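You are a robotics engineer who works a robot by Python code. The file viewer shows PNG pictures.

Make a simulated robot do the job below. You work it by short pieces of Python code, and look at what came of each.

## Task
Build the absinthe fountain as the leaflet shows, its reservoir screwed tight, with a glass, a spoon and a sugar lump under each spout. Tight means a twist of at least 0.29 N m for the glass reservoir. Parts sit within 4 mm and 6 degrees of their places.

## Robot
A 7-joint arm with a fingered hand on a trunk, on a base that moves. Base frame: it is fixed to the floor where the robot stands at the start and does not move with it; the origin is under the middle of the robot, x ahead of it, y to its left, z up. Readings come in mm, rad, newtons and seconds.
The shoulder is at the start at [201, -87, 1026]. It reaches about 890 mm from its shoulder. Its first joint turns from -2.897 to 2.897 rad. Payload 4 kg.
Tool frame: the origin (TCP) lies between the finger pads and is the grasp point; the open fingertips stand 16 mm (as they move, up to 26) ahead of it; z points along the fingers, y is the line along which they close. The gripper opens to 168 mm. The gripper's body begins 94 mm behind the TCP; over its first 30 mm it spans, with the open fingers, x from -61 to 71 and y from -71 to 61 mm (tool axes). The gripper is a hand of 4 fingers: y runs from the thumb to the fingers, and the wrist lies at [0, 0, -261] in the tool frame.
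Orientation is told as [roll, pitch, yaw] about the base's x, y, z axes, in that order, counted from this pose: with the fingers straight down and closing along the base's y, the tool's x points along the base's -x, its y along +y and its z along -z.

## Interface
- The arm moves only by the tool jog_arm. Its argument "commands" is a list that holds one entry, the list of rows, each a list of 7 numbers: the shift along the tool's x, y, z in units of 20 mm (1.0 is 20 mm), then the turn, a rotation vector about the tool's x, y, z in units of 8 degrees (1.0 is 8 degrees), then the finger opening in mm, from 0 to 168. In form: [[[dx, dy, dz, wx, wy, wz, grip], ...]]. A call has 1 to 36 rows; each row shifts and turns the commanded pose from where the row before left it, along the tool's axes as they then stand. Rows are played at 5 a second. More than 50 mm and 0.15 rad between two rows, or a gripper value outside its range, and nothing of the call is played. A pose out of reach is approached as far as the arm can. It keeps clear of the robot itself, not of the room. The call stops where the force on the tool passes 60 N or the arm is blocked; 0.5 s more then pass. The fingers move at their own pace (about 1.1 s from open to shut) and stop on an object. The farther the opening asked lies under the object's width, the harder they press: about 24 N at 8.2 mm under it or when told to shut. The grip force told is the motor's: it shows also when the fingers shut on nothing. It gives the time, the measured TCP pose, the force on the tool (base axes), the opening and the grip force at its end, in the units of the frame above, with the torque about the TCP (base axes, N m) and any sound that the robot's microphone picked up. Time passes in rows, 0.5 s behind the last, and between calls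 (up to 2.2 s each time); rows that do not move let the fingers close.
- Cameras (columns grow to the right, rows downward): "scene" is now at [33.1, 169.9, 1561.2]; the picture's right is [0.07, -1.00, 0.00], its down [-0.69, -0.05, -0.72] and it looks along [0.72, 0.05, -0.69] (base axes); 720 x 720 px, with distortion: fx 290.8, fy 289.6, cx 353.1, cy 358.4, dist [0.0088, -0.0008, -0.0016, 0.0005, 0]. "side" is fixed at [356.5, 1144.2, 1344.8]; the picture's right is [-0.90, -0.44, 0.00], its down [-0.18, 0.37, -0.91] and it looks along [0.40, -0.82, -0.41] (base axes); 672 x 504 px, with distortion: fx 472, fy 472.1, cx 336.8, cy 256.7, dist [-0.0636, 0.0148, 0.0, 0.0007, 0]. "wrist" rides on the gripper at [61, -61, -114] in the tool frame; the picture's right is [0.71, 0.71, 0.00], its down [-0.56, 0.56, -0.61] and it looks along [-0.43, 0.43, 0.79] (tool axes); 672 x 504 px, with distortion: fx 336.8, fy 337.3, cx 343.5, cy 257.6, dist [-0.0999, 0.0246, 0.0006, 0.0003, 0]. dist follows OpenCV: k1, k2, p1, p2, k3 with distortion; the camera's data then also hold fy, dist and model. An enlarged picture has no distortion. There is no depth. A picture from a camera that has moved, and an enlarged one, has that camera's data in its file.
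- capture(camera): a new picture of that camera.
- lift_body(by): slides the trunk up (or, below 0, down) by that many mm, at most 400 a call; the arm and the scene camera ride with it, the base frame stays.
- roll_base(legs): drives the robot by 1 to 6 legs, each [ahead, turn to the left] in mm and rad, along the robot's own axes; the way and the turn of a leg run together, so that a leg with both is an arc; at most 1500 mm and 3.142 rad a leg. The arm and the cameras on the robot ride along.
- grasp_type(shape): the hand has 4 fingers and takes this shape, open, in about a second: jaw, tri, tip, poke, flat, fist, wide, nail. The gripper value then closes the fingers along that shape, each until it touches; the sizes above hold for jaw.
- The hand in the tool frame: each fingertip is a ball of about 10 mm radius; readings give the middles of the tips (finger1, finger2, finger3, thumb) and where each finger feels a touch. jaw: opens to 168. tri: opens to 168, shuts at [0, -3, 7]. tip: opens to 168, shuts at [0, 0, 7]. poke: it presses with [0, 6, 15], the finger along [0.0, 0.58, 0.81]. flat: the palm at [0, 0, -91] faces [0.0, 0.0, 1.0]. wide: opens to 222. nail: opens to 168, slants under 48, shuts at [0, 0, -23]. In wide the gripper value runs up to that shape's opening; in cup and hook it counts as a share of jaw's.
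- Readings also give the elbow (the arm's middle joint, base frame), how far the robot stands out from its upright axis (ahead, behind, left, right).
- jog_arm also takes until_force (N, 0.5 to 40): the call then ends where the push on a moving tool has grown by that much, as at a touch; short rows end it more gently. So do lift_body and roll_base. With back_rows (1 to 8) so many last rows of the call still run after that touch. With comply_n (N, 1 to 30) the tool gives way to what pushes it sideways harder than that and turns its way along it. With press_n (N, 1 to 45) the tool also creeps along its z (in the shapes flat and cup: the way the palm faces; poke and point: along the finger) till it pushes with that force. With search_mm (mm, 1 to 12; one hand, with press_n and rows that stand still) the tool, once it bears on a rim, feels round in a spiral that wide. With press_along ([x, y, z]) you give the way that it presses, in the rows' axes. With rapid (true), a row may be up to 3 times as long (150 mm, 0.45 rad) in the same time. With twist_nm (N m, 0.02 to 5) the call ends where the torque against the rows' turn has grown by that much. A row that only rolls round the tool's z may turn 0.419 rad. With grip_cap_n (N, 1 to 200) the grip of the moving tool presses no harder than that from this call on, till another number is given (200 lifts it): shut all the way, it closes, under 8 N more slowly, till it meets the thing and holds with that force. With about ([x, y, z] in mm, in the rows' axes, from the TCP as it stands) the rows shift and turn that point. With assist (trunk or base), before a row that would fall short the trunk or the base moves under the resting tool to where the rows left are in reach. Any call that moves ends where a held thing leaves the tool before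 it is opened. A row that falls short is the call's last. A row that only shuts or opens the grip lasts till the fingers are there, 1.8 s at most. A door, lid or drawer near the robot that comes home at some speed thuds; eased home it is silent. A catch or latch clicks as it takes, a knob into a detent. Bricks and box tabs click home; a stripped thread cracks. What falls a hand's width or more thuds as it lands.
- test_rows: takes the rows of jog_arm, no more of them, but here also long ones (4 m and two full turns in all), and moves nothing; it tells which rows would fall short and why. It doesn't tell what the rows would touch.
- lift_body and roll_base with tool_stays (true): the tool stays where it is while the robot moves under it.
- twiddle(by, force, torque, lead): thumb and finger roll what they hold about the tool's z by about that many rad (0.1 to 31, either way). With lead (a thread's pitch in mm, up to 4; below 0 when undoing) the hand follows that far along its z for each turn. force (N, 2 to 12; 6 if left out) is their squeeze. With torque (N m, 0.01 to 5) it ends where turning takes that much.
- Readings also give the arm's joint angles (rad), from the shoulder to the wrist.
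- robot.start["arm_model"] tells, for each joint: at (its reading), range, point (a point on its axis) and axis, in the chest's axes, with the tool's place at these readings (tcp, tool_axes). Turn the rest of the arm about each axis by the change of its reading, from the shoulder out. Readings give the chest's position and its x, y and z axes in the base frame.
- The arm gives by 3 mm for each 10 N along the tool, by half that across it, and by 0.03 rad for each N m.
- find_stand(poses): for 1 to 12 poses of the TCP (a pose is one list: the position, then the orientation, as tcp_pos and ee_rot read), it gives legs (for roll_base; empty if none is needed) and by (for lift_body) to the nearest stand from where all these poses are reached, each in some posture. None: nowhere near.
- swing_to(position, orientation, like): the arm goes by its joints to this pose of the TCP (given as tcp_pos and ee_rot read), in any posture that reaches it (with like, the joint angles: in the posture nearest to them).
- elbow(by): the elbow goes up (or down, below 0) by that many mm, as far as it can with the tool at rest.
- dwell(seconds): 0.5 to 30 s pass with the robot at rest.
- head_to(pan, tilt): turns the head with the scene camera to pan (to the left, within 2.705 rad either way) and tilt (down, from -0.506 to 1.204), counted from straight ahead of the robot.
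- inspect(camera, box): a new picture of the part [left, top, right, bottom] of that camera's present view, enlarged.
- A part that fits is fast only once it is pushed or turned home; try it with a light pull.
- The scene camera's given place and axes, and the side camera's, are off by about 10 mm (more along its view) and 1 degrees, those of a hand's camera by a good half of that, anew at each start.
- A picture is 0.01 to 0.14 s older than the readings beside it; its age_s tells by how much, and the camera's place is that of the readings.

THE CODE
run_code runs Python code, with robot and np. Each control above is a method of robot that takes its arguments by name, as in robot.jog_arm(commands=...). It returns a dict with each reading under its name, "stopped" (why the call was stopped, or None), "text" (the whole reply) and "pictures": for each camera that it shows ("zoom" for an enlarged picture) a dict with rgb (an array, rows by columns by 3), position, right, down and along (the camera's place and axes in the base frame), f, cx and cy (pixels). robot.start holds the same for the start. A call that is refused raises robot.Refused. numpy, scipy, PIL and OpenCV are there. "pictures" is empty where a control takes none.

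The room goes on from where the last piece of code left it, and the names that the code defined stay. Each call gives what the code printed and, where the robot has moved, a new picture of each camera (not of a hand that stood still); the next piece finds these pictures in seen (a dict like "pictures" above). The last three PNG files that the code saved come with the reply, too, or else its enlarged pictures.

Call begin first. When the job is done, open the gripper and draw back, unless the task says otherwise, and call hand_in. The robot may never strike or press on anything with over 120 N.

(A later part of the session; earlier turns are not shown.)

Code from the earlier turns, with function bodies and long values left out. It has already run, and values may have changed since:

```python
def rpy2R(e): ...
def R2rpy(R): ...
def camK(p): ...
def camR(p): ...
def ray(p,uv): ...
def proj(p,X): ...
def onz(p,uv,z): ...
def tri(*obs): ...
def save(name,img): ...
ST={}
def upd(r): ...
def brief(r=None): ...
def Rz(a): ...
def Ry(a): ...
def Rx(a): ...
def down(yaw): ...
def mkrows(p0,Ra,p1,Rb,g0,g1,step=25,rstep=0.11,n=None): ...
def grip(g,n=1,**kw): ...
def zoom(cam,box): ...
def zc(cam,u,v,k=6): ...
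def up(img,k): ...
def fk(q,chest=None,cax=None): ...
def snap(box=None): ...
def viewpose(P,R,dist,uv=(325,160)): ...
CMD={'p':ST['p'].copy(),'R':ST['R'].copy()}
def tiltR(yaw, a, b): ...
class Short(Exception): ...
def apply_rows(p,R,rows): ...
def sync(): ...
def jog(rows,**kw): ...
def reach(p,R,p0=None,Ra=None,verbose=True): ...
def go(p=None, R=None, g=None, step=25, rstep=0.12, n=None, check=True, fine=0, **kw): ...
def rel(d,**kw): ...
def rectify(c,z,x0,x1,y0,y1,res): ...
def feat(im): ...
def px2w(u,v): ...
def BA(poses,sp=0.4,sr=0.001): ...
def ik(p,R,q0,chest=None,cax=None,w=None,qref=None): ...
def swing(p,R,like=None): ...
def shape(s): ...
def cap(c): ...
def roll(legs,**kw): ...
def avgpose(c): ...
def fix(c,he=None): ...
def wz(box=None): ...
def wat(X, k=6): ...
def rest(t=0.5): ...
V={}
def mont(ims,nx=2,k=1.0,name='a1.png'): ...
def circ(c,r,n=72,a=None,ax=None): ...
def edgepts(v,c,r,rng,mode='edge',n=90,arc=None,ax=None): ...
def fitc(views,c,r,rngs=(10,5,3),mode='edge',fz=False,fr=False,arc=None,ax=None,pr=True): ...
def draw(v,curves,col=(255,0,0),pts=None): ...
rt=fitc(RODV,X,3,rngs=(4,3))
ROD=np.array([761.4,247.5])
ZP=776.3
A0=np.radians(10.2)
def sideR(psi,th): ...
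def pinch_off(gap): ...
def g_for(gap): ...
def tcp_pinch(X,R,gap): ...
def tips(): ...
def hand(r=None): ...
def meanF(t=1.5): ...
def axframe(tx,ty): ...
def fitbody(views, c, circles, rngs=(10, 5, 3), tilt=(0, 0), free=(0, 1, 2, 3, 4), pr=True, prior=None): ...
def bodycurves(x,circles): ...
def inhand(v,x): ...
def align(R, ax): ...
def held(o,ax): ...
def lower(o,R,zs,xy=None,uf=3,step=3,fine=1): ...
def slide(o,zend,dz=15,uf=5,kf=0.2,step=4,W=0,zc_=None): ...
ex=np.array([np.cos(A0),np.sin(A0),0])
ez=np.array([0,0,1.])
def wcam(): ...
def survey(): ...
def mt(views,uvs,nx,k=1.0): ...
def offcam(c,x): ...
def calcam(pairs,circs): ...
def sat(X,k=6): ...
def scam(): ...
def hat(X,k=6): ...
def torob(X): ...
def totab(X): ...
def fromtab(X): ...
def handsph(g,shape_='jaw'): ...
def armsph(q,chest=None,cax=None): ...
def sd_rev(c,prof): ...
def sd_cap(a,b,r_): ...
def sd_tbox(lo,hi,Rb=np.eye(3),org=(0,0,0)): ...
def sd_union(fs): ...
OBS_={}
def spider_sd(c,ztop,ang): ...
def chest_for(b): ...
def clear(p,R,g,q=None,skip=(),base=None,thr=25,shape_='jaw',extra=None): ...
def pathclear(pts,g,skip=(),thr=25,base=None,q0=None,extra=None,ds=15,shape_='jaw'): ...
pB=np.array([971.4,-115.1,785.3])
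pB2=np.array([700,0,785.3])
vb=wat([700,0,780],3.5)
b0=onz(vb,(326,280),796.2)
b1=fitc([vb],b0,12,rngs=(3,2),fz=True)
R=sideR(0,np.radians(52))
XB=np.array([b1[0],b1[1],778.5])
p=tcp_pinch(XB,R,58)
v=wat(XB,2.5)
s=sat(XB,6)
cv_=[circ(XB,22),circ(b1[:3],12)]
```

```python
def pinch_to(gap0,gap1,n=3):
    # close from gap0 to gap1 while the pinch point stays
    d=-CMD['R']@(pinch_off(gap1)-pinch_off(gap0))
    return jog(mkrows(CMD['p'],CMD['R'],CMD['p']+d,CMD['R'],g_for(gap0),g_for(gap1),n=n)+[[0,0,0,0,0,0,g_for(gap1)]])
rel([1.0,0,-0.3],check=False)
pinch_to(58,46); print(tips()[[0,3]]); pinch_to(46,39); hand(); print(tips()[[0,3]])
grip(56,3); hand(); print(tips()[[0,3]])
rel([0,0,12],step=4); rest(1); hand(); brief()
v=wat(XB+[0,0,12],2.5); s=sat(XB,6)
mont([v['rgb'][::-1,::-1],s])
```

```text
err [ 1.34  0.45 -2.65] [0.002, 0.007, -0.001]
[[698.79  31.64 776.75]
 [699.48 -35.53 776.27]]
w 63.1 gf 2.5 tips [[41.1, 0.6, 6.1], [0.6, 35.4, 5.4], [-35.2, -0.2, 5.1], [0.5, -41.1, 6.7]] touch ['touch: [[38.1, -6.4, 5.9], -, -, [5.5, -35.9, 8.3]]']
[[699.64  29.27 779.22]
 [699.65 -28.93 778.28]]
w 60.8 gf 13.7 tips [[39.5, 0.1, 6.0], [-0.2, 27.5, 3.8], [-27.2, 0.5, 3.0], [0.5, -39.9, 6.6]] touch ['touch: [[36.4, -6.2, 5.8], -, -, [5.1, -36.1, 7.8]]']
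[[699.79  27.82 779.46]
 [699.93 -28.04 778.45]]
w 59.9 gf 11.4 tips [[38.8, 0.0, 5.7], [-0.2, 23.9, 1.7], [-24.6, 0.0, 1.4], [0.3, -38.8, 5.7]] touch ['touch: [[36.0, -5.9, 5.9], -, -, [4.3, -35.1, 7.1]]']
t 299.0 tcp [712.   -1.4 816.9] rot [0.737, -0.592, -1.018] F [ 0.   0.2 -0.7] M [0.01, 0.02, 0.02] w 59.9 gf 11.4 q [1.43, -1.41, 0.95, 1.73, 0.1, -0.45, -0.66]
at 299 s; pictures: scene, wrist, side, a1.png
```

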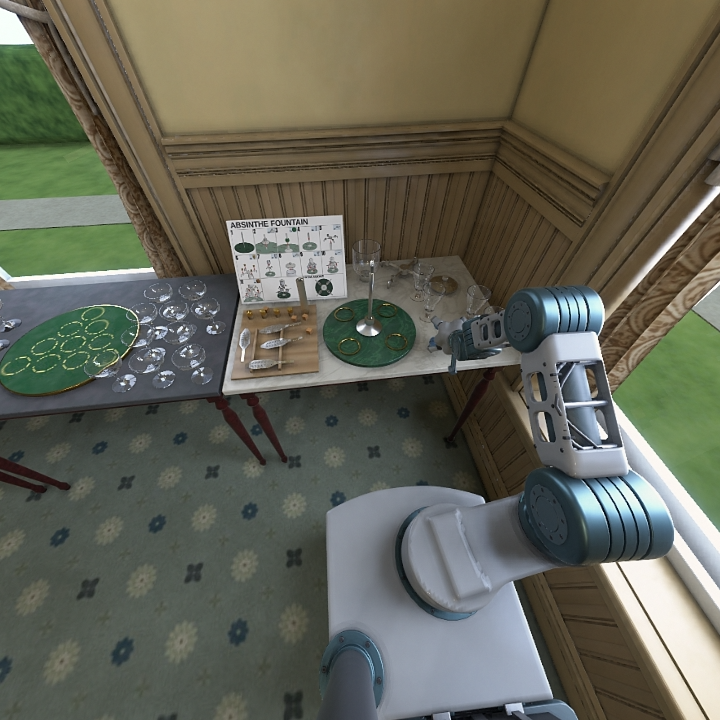

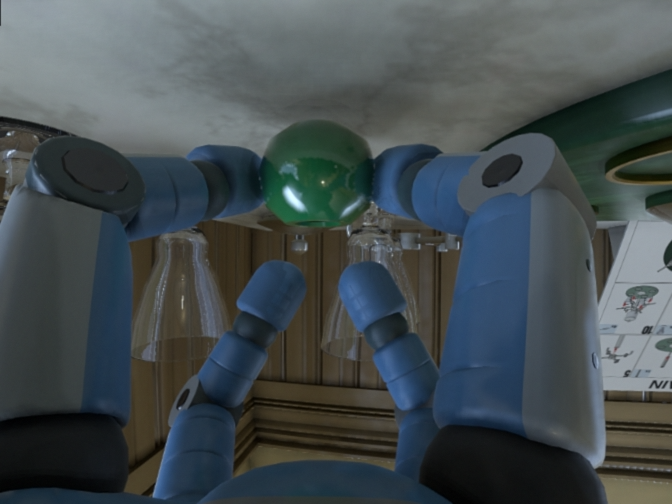

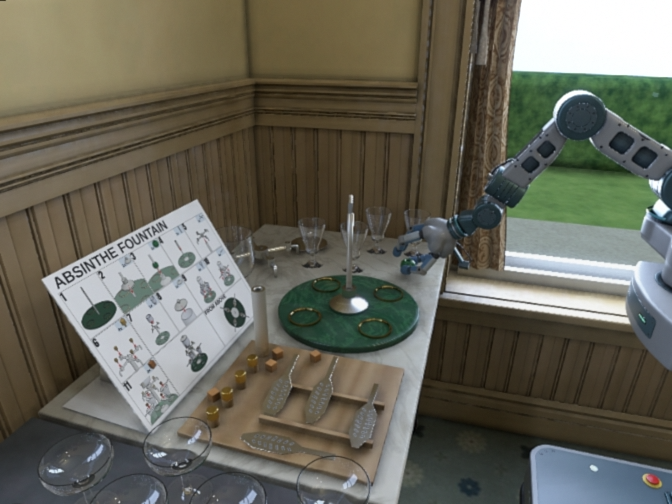

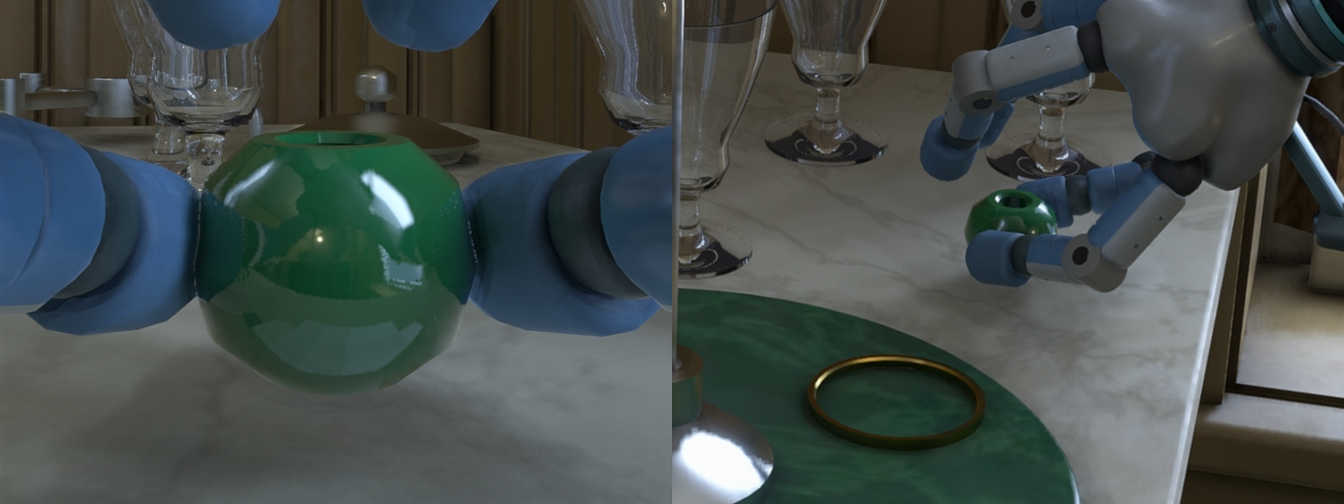

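```python
Xt,e=tri((v,(671-339,505-139)),(s,(1014-672,200))); print(Xt,e)
BALLC=[(17.5,12,None,'edge')]
x=fitbody([v,s],Xt-[0,0,17.5],BALLC,rngs=(3,2,2))
oB,aB=inhand(v,x); print(oB,aB,np.mean(np.array(ST['fingertips'])[[0,3]],0))
R1=sideR(A0,np.radians(52)); p=np.array([*ROD,1052+17.5+10.])-R1@oB
pathclear([(CMD['p'],CMD['R']),([715,0,1000],R),([720,60,p[2]+15],R1),(p+[0,0,15],R1),(p,R1)],56,thr=30)
go([715,0,1000],R,step=18); go([720,60,p[2]+15],R1,step=18); go(p+[0,0,15],R1,step=18); go(p,R1,step=8,fine=3); rest(1); hand(); brief()
c,t=held(oB,aB); v=wat(c-[0,0,10],2.2); s=sat(c-[0,0,10],6)
x=fitbody([v,s],c,BALLC,tilt=t,rngs=(4,2,2))
cv_=bodycurves(x,BALLC+[(0,21),(-17.5,12)])+[circ(rt[:3],3)]
mont([draw(v,cv_)[::-1,::-1],draw(s,cv_)],k=1.3)
```

```text
[698.21  -3.01 805.83] [0.3, 0.3]
body [698.17  -1.94 788.77] tilt deg [-0.31 -0.03] med px 0.32 120
[ 21.76 -21.88   5.93] [-0.55  0.56 -0.62] [ 19.55 -19.4    5.7 ]
clear [(18.4, 'table', 't3'), (25.4, 'rod', 't3')] ikerr 0.0 qend [ 0.94 -1.35  0.52  1.32  0.33  0.42 -0.68]
  err [ 2.3 -1.5 -2. ] [0.001, 0.001, -0.001]
  err [ 4.   -0.7  -2.63] [-0.001, -0.0, 0.004]
  err [ 1.88 -1.79 -0.83] [0.008, 0.008, 0.002]
  err [ 0.58 -1.29 -0.53] [-0.0, 0.0, 0.003]
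w 60.0 gf 11.8 tips [[38.8, 0.0, 5.7], [0.9, 24.9, 1.6], [-25.1, -0.1, 2.3], [0.3, -38.8, 5.7]] touch ['touch: [[36.1, -6.1, 6.1], -, -, [4.8, -34.5, 6.7]]']
t 309.8 tcp [ 776.6  250.5 1107.4] rot [0.736, -0.591, -0.844] F [-0.1 -0.2 -0.9] M [0.02, -0.02, 0.02] w 60.0 gf 11.8 q [0.86, -1.27, 0.48, 1.42, 0.32, 0.36, -0.66] 
body [ 762.13  247.62 1078.85] tilt deg [0.09 1.44] med px 0.77 120
at 310 s; pictures: scene, wrist, side, a1.png
```

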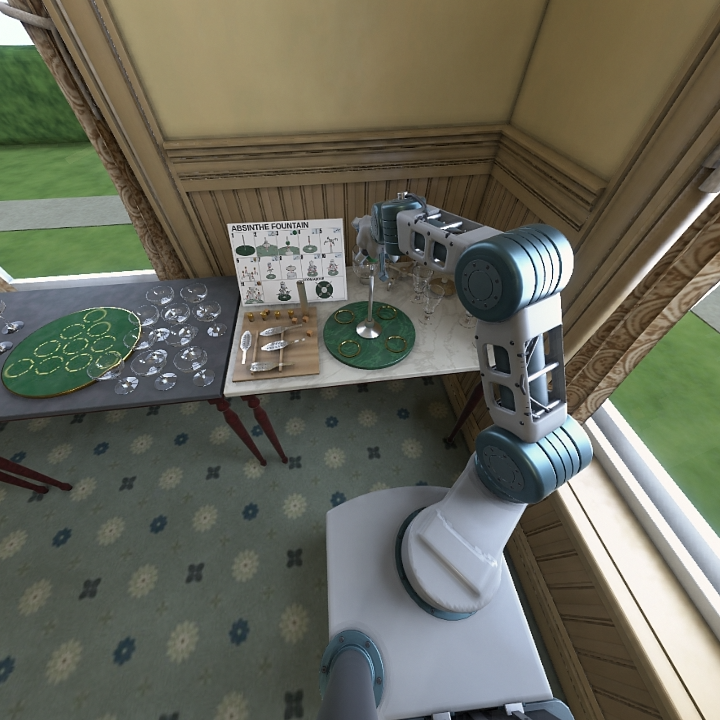

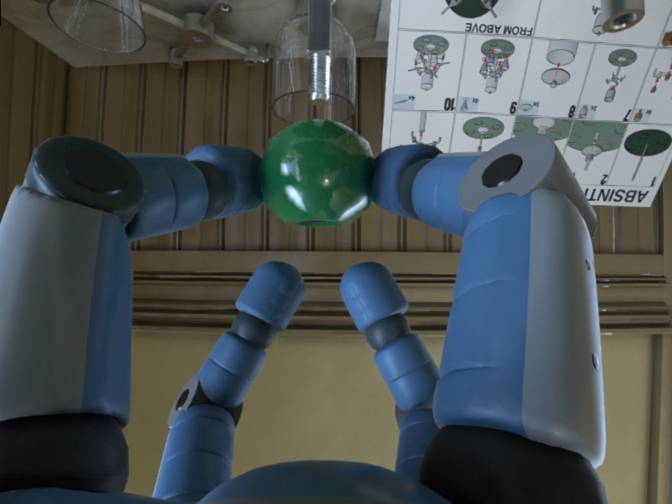

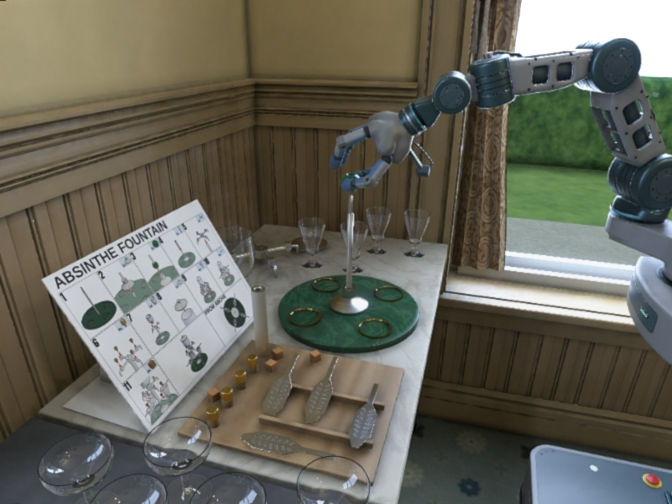

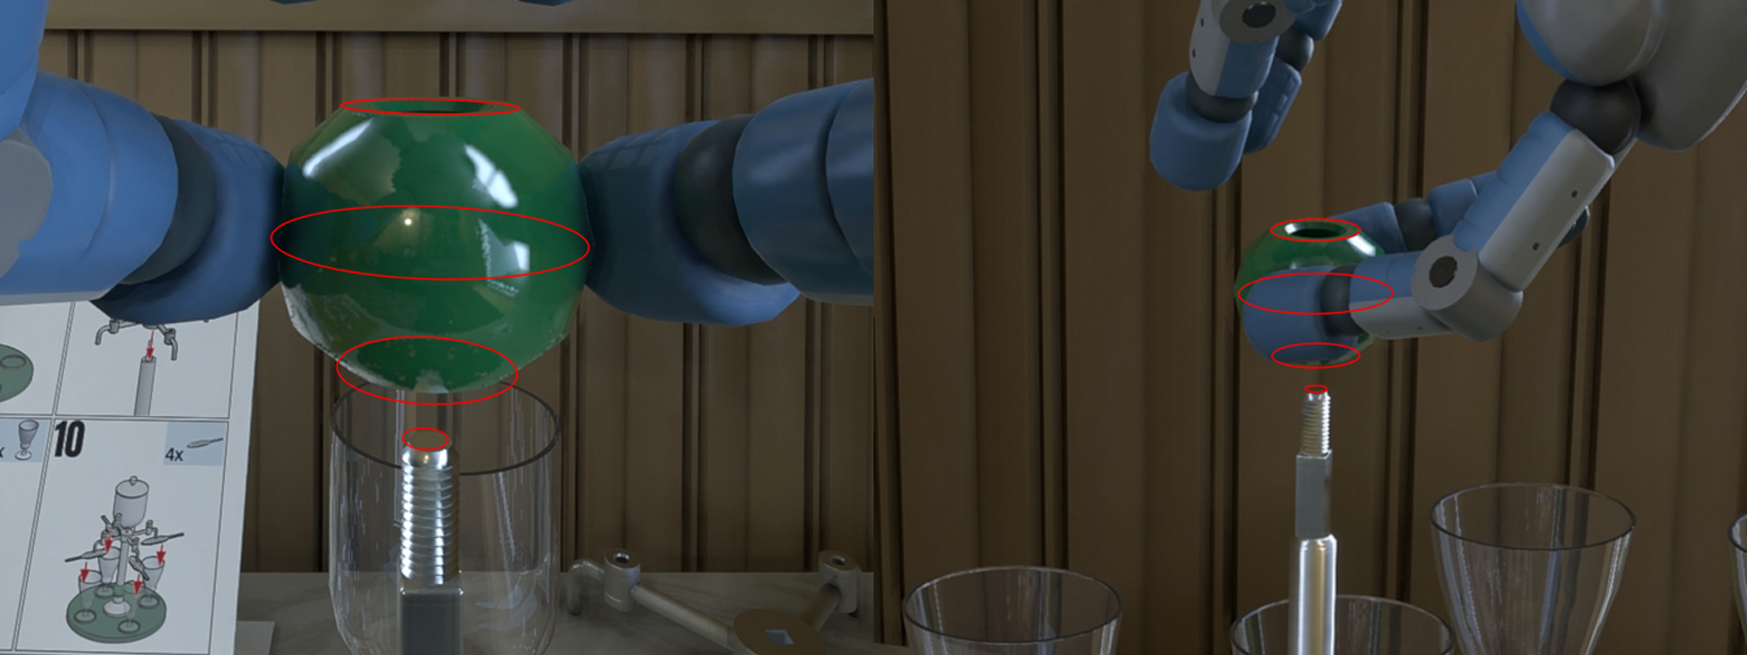

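```python
oB,aB=inhand(v,x)
ok=lower(oB,R1,[1070,1055,1040,1025,1010])
print(ok)
if ok: ok=slide(oB,850,W=0.8); print(ok)
if ok:
    r=rel([0,0,-10],step=1,until_force=2.5); brief(); print(ST['p']+ST['R']@oB); print(meanF())
hand()
c=ST['p']+ST['R']@oB
mont([wat(c-[0,0,10],2.2)['rgb'][::-1,::-1],sat(c,6)])
```

```text
err [ 1.88 -2.19 -0.33] [0.007, 0.007, 0.005]
z 1070 part [ 760.54  247.64 1069.13] F [-0.3, 0.4, -0.7] M [-0.03, 0.0, 0.02] gf 11.7
  err [ 1.2  -2.14 -1.57] [0.007, 0.007, 0.005]
z 1055 part [ 761.74  247.54 1056.23] F [0.2, 0.3, -0.9] M [-0.02, 0.02, 0.01] gf 12.2
z 1040 part [ 761.13  246.73 1038.83] F [-0.3, 0.7, -0.6] M [0.04, -0.03, -0.01] gf 11.3
z 1025 part [ 762.48  245.2  1024.06] F [-1.9, 1.1, 0.2] M [-0.01, 0.11, -0.03] gf 11.2
z 1010 part [ 760.55  248.56 1009.32] F [0.8, 0.3, -0.8] M [-0.02, -0.01, -0.02] gf 11.2
True
part [760.28 250.24 996.26] F [-0.3, -1.3, -0.1] gf 11.3
part [760.67 248.95 980.91] F [-0.3, 0.0, -1.7] gf 11.1
part [761.95 249.03 966.12] F [-0.5, -1.7, -1.2] gf 11.1
part [760.81 247.89 950.3 ] F [0.4, -1.0, -0.4] gf 10.5
part [761.08 248.76 936.72] F [-0.7, -0.9, 0.0] gf 11.6
part [760.78 246.46 922.22] F [-0.4, -0.6, -1.5] gf 11.9
part [761.28 248.85 907.76] F [-1.3, -1.0, -0.4] gf 12.1
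part [761.06 245.44 892.82] F [-1.6, 0.2, -0.8] gf 3.6
part [761.96 247.44 876.22] F [-0.8, 1.2, -1.8] gf 3.6
part [760.96 245.54 861.02] F [-1.5, 1.2, -0.1] gf 2.4
part [760.47 246.65 850.31] F [-1.3, 0.6, 0.5] gf 2.1
True
STOPPED stopped in row 6: the force on the tool changed by as much as was asked; the commanded pose now lies on the row's line, as far along as the tool got
t 333.2 tcp [774.5 249.1 876.3] rot [0.738, -0.591, -0.844] F [-0.8  1.   0. ] M [-0.02, -0.02, 0.02] w 56.1 gf 2.1 q [0.9, -1.31, 0.93, 1.54, 0.3, -0.19, -0.49] STOP:stopped in row 6: the force on the tool changed by as much as was asked; the commanded pose now lies on the row's line, as far along as the tool got
[760.47 246.85 848.11]
(array([-0.8,  0.4, -1.1]), array([0.01, 0.02, 0.02]))
w 54.4 gf 1.4 tips [[39.2, 0.5, 7.3], [-0.1, 33.7, 6.5], [-33.2, 0.7, 5.5], [-0.1, -37.8, 7.2]] touch ['touch: [[34.7, -6.4, 8.1], -, -, [6.8, -32.8, 8.0]]']
at 335 s; pictures: scene, wrist, side, a1.png
```

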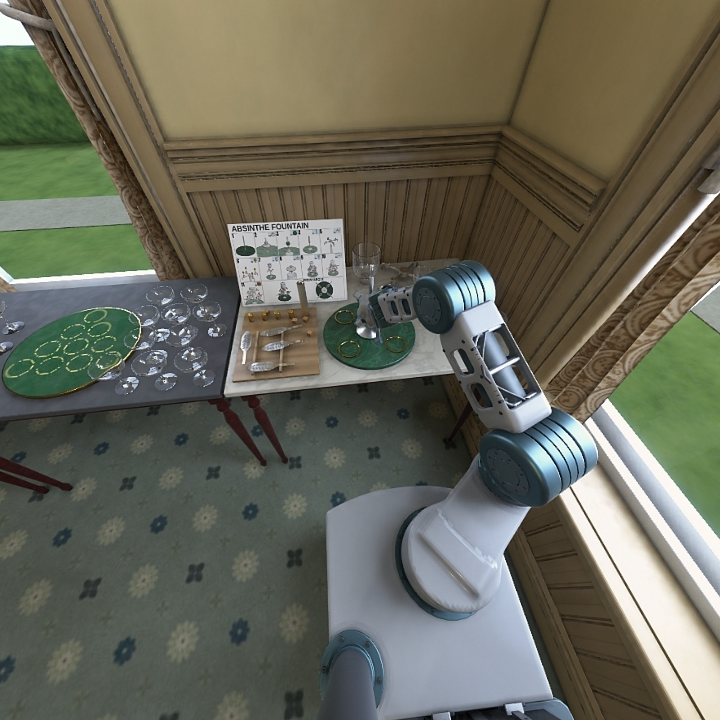

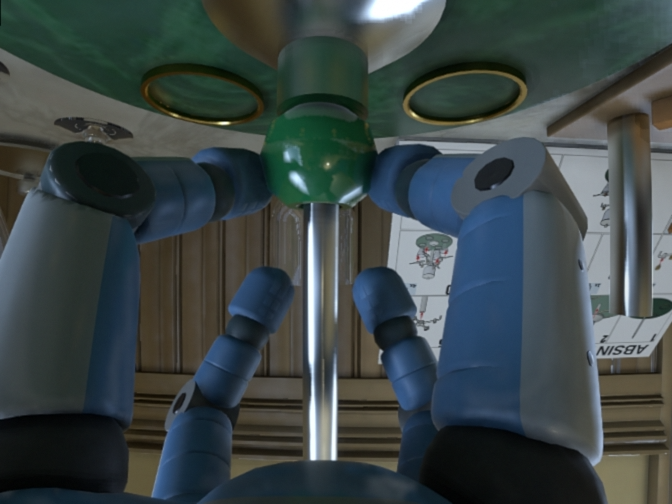

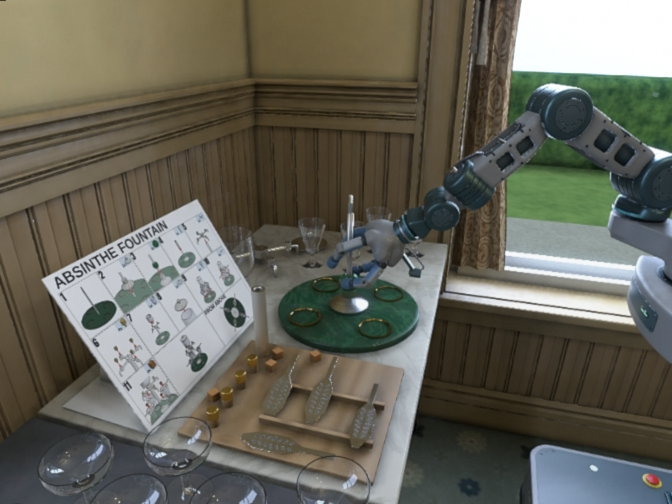

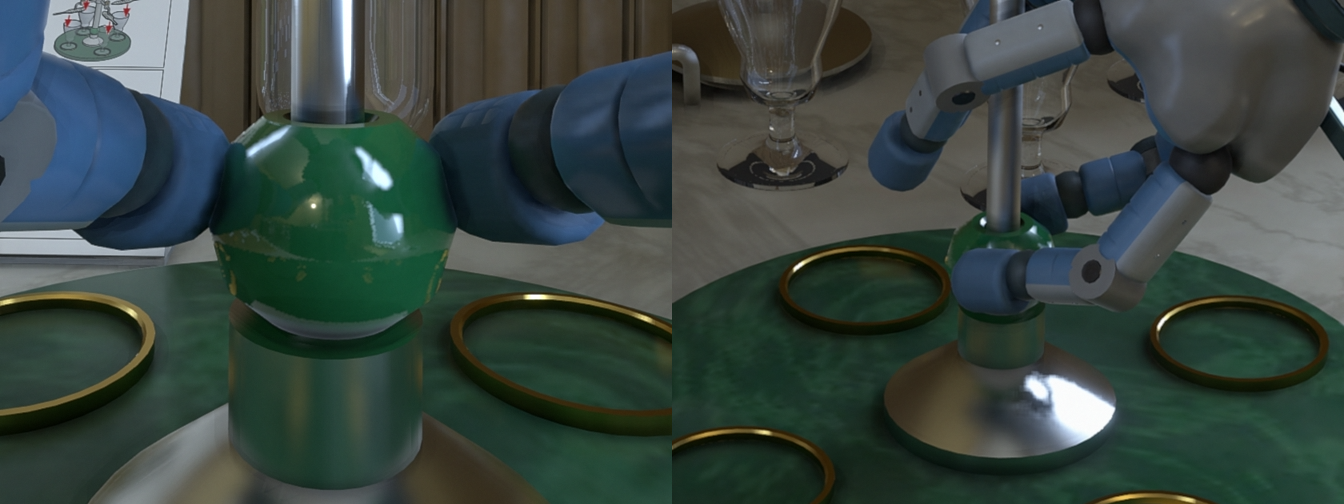

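```python
grip(88,2); rel(ez*10-ex*10,step=10); rel(-ex*110+ez*40,step=15)
OBS_['rod']=sd_rev([*ROD,ZP],[(46,0),(46,8),(17,30),(17,50),(21,67),(12,84),(6,84.1),(6,276)])
go([600,120,1120],down(-0.63)); grip(168)
p=np.array([560,200,1130.]); R=down(-0.63); q,e=ik(p,R,[0,0,0.3,1.2,0,1.6,0],w=[1,1,0,0,10,0,0]); print(q,e); swing(p,R,q)
roll([[120,0.35],[130,-0.315]]); brief()
TV=[]
for X,yaw in [([800,540,780],-0.6),([800,600,780],0.5),([760,560,780],-1.9)]:
    R=down(yaw); p=viewpose(np.array(X,float),R,430,uv=(322,150)); p[2]=max(p[2],1100); print(p)
    go(p,R); rest(); brief(); TV.append([wat([825,510,800],3.2),wat([805,660,790],3.2),wat([690,580,775],2)])
mont([t[0] for t in TV]+[t[1] for t in TV],nx=3,k=0.95,name='a1.png'); mont([t[2] for t in TV],nx=2,k=1.2,name='a2.png')
```

```text
[-0.01 -0.01  0.04  1.58  0.    1.52 -0.77] 9.599812715866901e-05
base [246.8, 190.8, 0.17]
t 348.5 tcp [ 797.   298.7 1134.9] rot [-0.002, 0.004, -0.6] F [ 0.6 -0.6 -0.4] M [0.0, 0.01, -0.02] w 167.1 gf 0.0 q [-0.0, -0.04, 0.04, 1.56, 0.02, 1.54, -0.77] 
[ 734.01  554.16 1100.  ]
t 352.3 tcp [ 734.   555.1 1098.4] rot [-0.002, 0.002, -0.6] F [0.2 0.2 0.4] M [0.0, -0.02, -0.01] w 167.1 gf 0.0 q [-0.42, -0.13, 0.26, 1.41, -0.02, 1.48, -0.22] 
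[ 757.45  547.62 1100.  ]
t 355.1 tcp [ 758.7  547.5 1100.4] rot [-0.001, 0.0, 0.497] F [-1.1  0.4  0.5] M [0.01, 0.01, -0.01] w 167.1 gf 0.0 q [-0.26, -0.32, 0.33, 1.31, 0.03, 1.5, -1.34] 
[ 755.99  627.37 1100.  ]
t 360.0 tcp [ 756.8  626.9 1099.2] rot [-0.002, 0.001, -1.9] F [-0.5 -0.5  0.1] M [0.0, -0.01, -0.03] w 167.1 gf 0.0 q [-0.61, 0.02, 0.55, 0.98, 0.07, 1.61, 1.02]
at 360 s; pictures: scene, wrist, side, a1.png, a2.png
```

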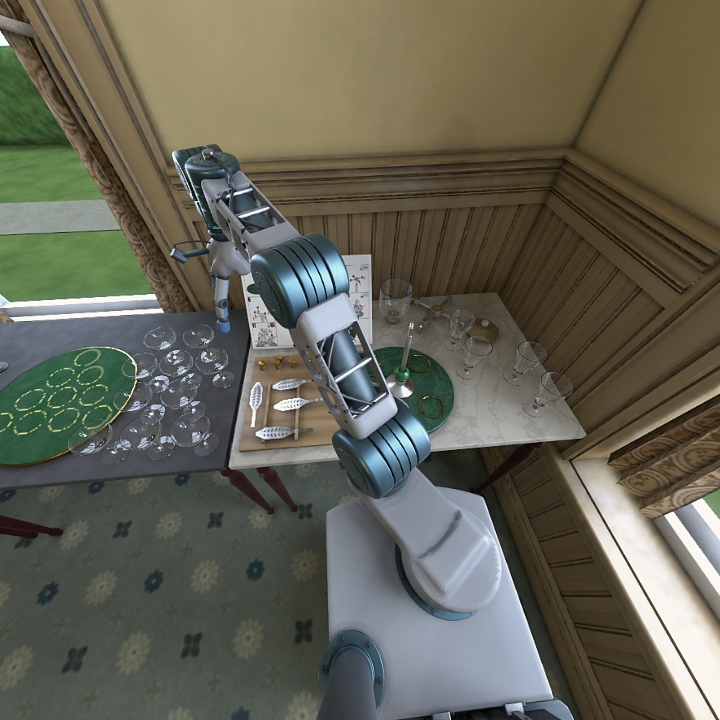

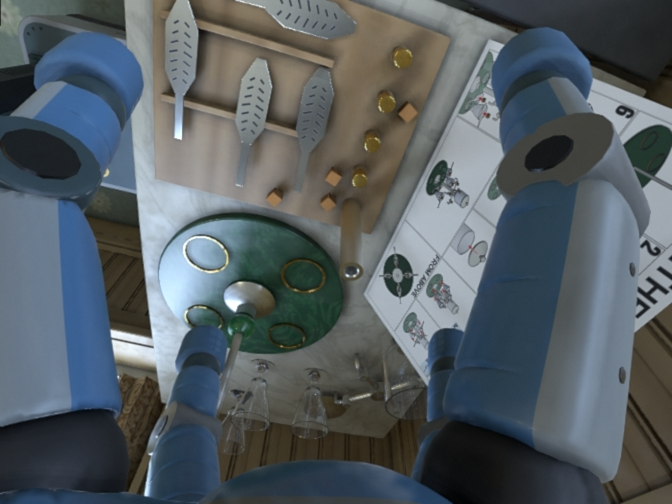

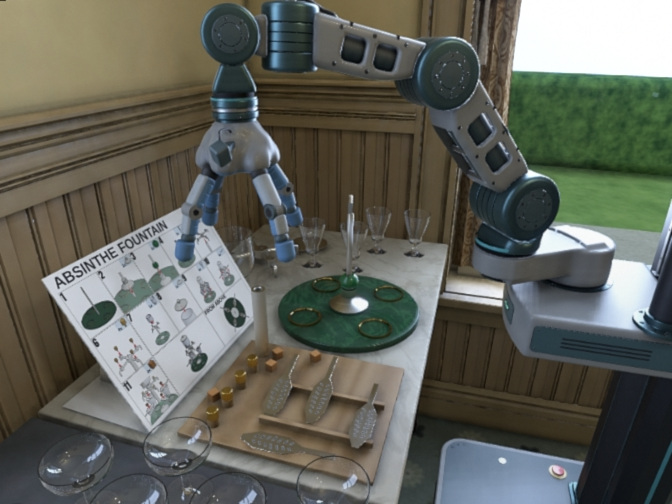

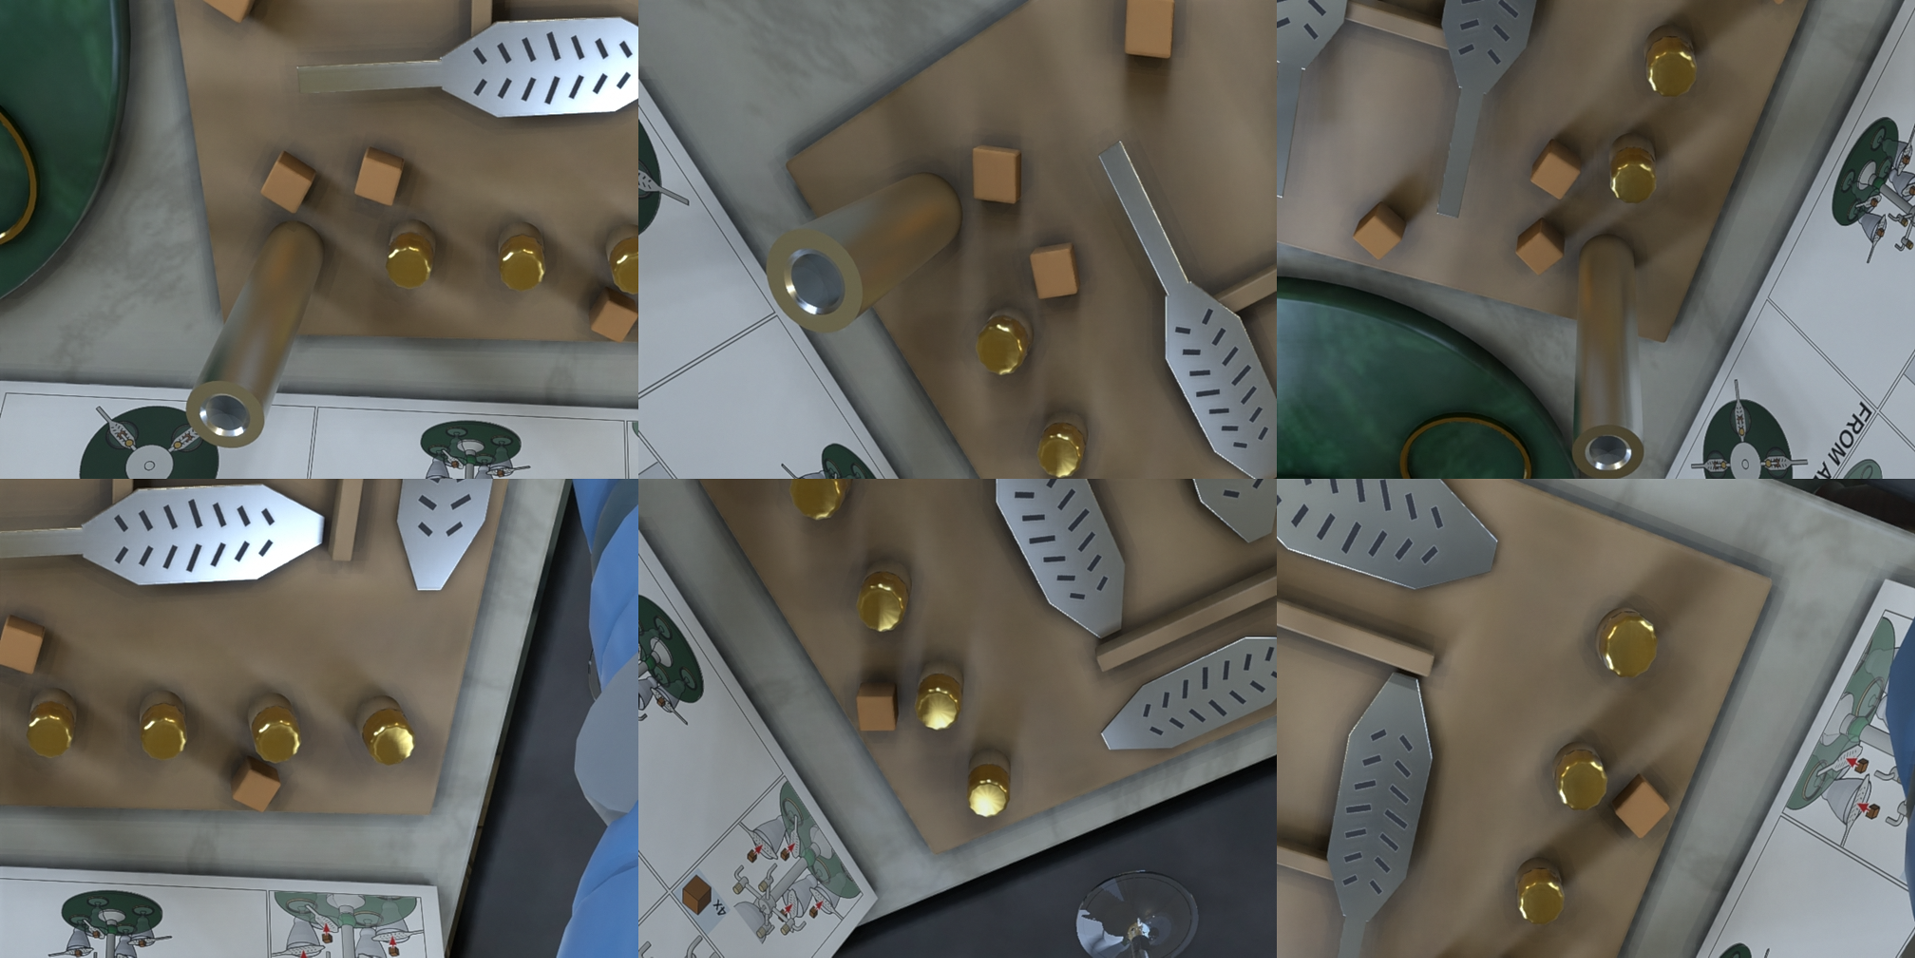

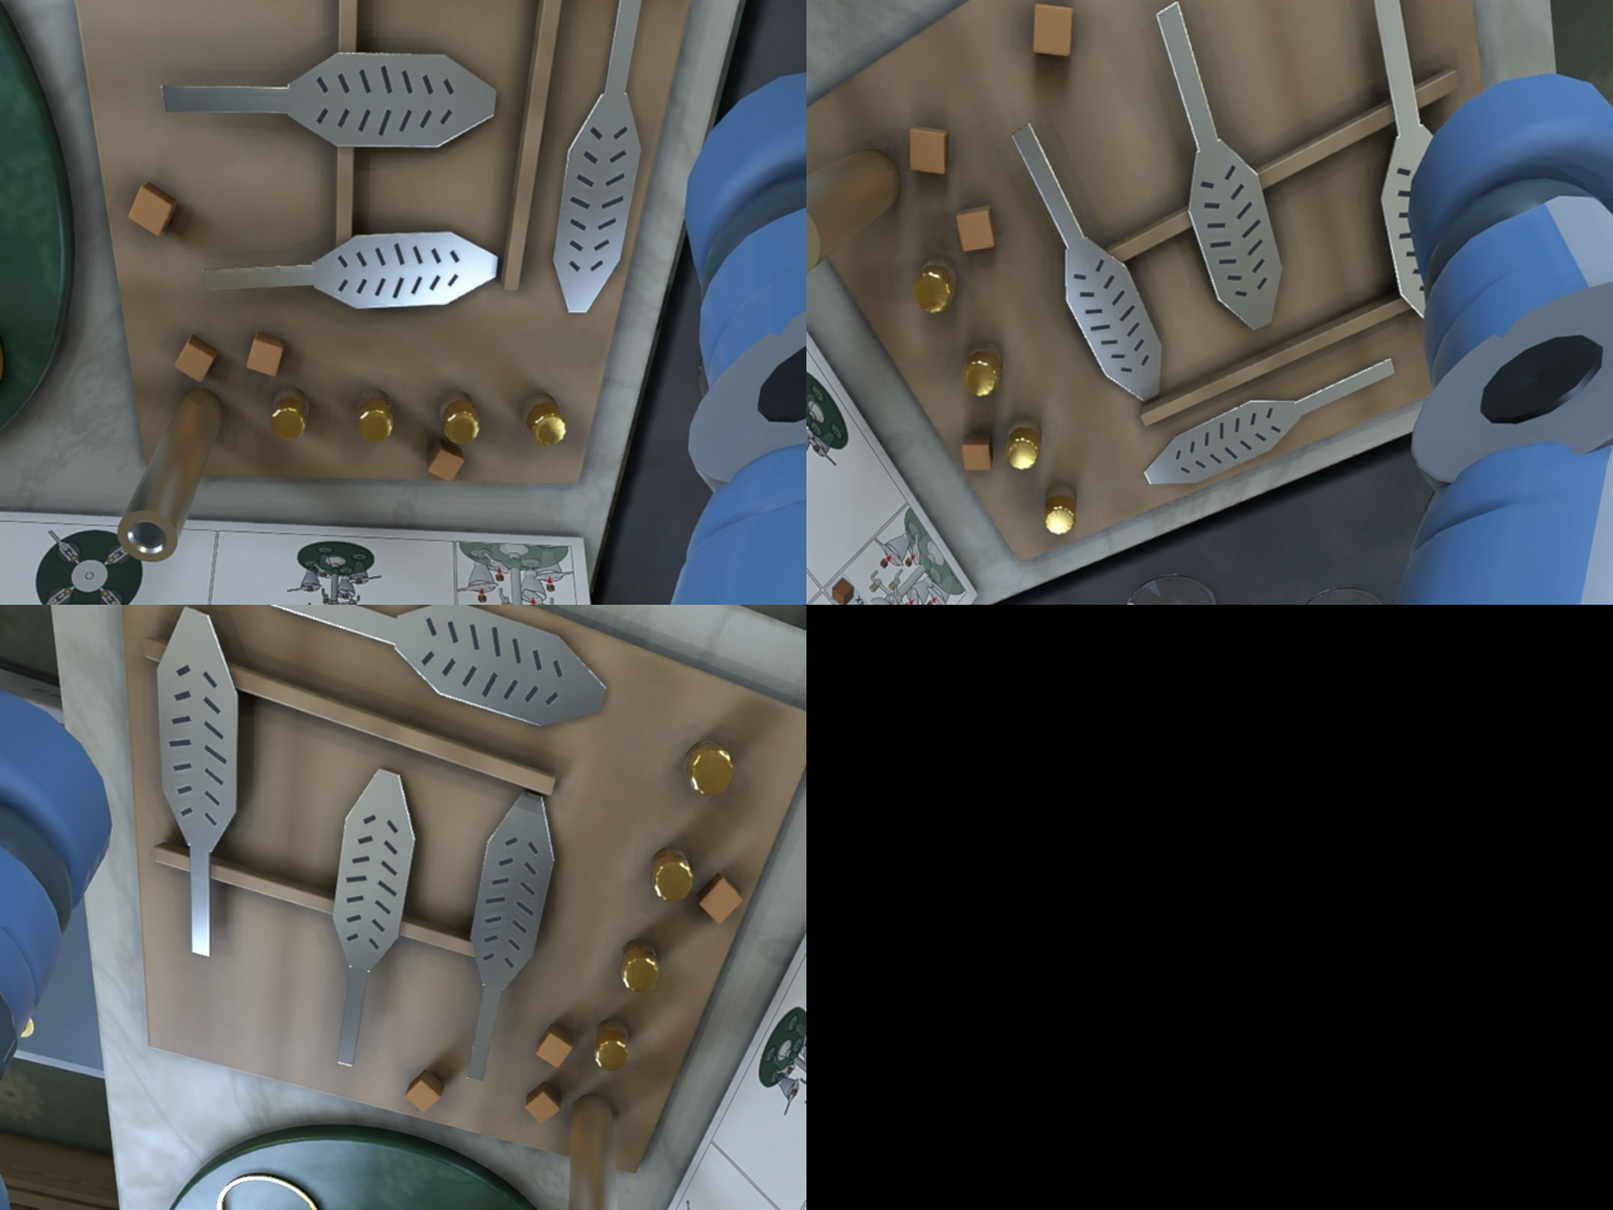

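```python
tv=[t[0] for t in TV]; kv=[t[1] for t in TV]
X,e=mt(tv,[(225,414),(814,280),(1608,451)],3,0.95); print(X,e)
tube=fitc(tv,X,13,rngs=(5,3))
KEYS=[]
for views,uvs in [(tv,[(409,266),(1002,349),(1633,180)]),(kv,[(164,738),(882,606),(1540,901)]),(kv,[(277,740),(938,707),(1581,784)]),(kv,[(391,743),(988,798),(1627,647)])]:
    X,e=mt(views,uvs,3,0.95); KEYS.append(X); print('key',X,e,totab(X))
R=down(-0.6); pT=np.array([tube[0],tube[1],tube[2]-22+7])
OBS_.pop('tube')
pathclear([(CMD['p'],CMD['R']),(pT+[0,0,150],R),(pT,R)],50,thr=50)
grip(50); go(pT+[0,0,150],R); go(pT+[0,0,50],R,step=15,fine=2); rest(); brief()
v=wat(tube[:3],3); t2=fitc([v],tube[:3],tube[3],rngs=(8,3),fz=True)
mont([draw(v,[circ(t2[:3],t2[3])],pts=tips()),sat(tube[:3],4)])
```

```text
[840.86 492.35 919.79] [0.6, 0.4, 0.3]
fit [840.53 492.58 921.44  13.39] med px 0.79 252
key [826.04 546.18 801.22] [0.3, 0.1, 0.2] [116.51 282.51 801.22]
key [817.71 594.81 801.98] [0.6, 0.4, 0.3] [116.92 331.85 801.98]
key [809.55 643.52 801.8 ] [0.5, 0.4, 0.2] [117.52 381.24 801.8 ]
key [800.77 692.11 803.75] [0.3, 0.9, 0.6] [117.48 430.62 803.75]
clear [] ikerr 0.0 qend [-0.22 -0.15  0.64  1.53 -0.    0.98 -0.43]
  err [-1.17  0.08  0.04] [0.001, 0.003, -0.001]
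t 368.7 tcp [841.8 492.7 956.7] rot [0.003, -0.005, -0.599] F [ 0.3 -0.2 -0.5] M [0.0, 0.0, 0.01] w 49.7 gf 0.1 q [-0.21, -0.16, 0.56, 1.47, 0.01, 1.11, -0.43] 
fit [840.53 491.79 921.44  13.27] med px 0.1 90
at 369 s; pictures: scene, wrist, side, a1.png
```

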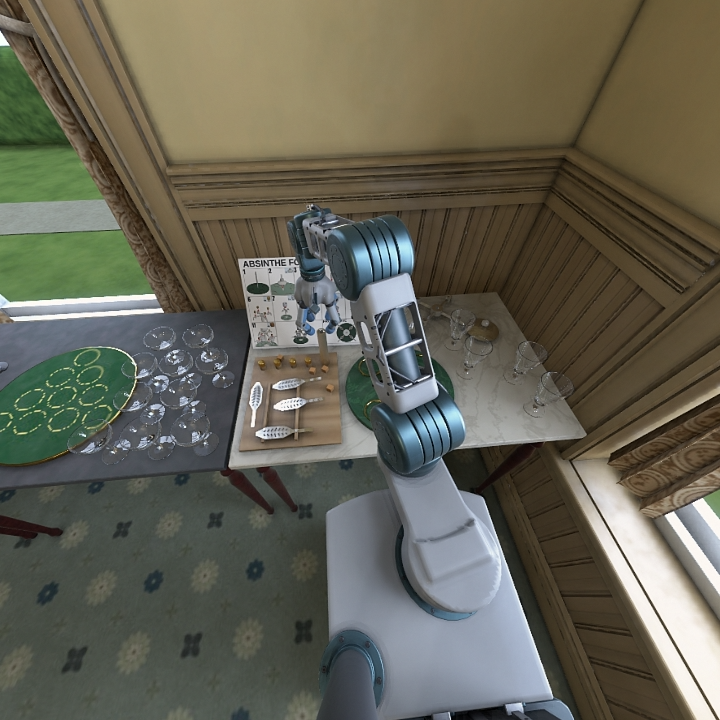

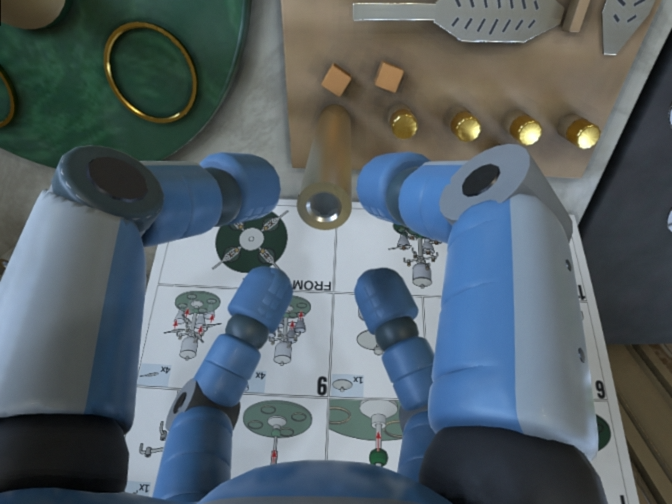

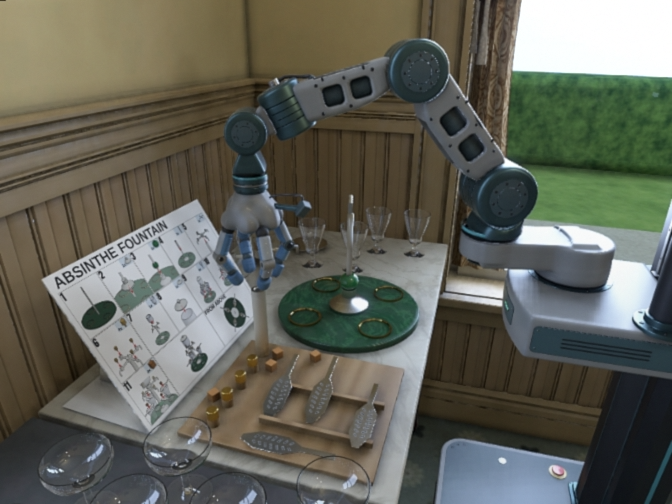

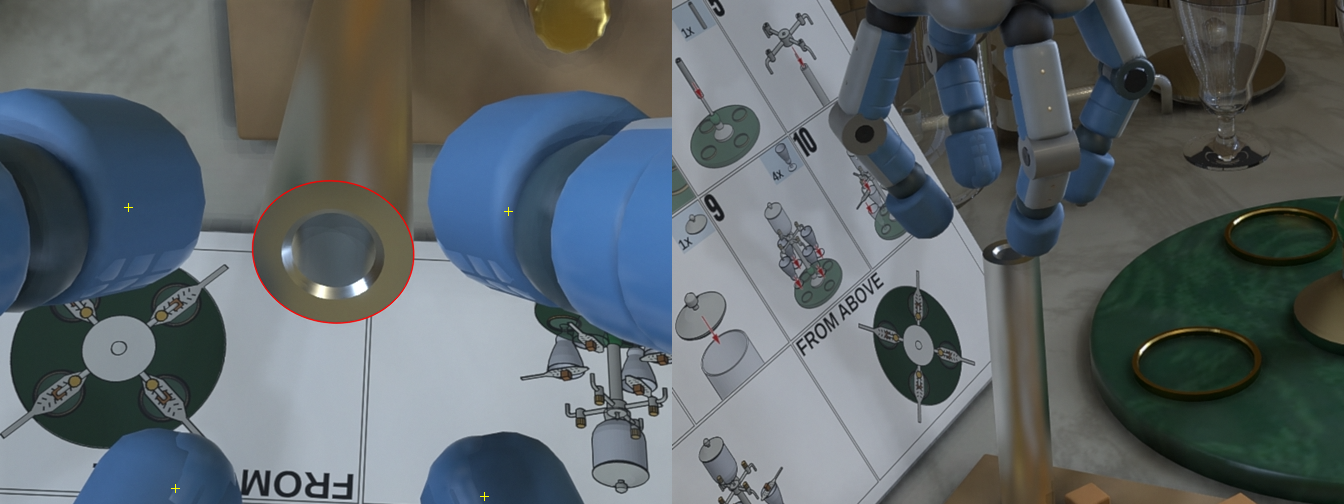

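```python
V['above']=wz([196,198,308,282])
pT=np.array([840.5,492.1,906.4]); go(pT,R,step=8,until_force=4); go(pT,R,fine=2); brief()
grip(32,2); grip(27,2); r=grip(19,3); hand(r); brief()
rel([0,0,25],step=5); print(meanF()); hand()
v=wat(ST['p'],3); s=sat(ST['p']-[0,0,60],4)
mont([v,s]); save('a2.png',up(V['above']['rgb'][::-1,::-1],1.6))
```

```text
err [-2.2 -1.4 -0.3] [0.0, 0.006, -0.001]
  err [-0.2  0.4 -0.7] [0.001, -0.001, -0.001]
t 372.8 tcp [840.7 491.7 907.1] rot [-0.001, 0.0, -0.599] F [ 0.1 -0.3  0.5] M [0.01, -0.03, -0.03] w 49.7 gf 0.1 q [-0.2, -0.16, 0.63, 1.53, -0.0, 0.98, -0.42] 
w 30.0 gf 23.7 tips [[19.7, 0.5, 5.0], [0.5, 19.6, 3.7], [-18.6, 0.0, 4.9], [-0.1, -19.2, 3.7]] touch ['touch: [[13.5, 0.2, 4.3], [0.6, 14.0, 3.5], [-13.2, 0.3, 4.5], [-0.1, -12.4, 3.8]]']
t 376.2 tcp [840.8 491.8 906.6] rot [-0.001, 0.0, -0.599] F [ 0.6 -0.1 -0.5] M [-0.04, 0.02, 0.0] w 30.0 gf 23.7 q [-0.2, -0.16, 0.63, 1.53, -0.0, 0.98, -0.42] 
  err [-2.75  0.38  2.17] [0.001, 0.002, -0.001]
(array([-0.8,  0. , -1.9]), array([ 0.01, -0.04,  0.  ]))
w 30.0 gf 23.7 tips [[19.7, 0.5, 5.0], [0.5, 19.6, 3.7], [-18.6, 0.0, 4.9], [-0.1, -19.2, 3.7]] touch ['touch: [[13.3, 0.3, 4.0], [0.2, 14.2, 4.3], [-12.8, 0.5, 4.8], [0.0, -11.7, 4.2]]']
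at 379 s; pictures: scene, wrist, side, a1.png, a2.png
```

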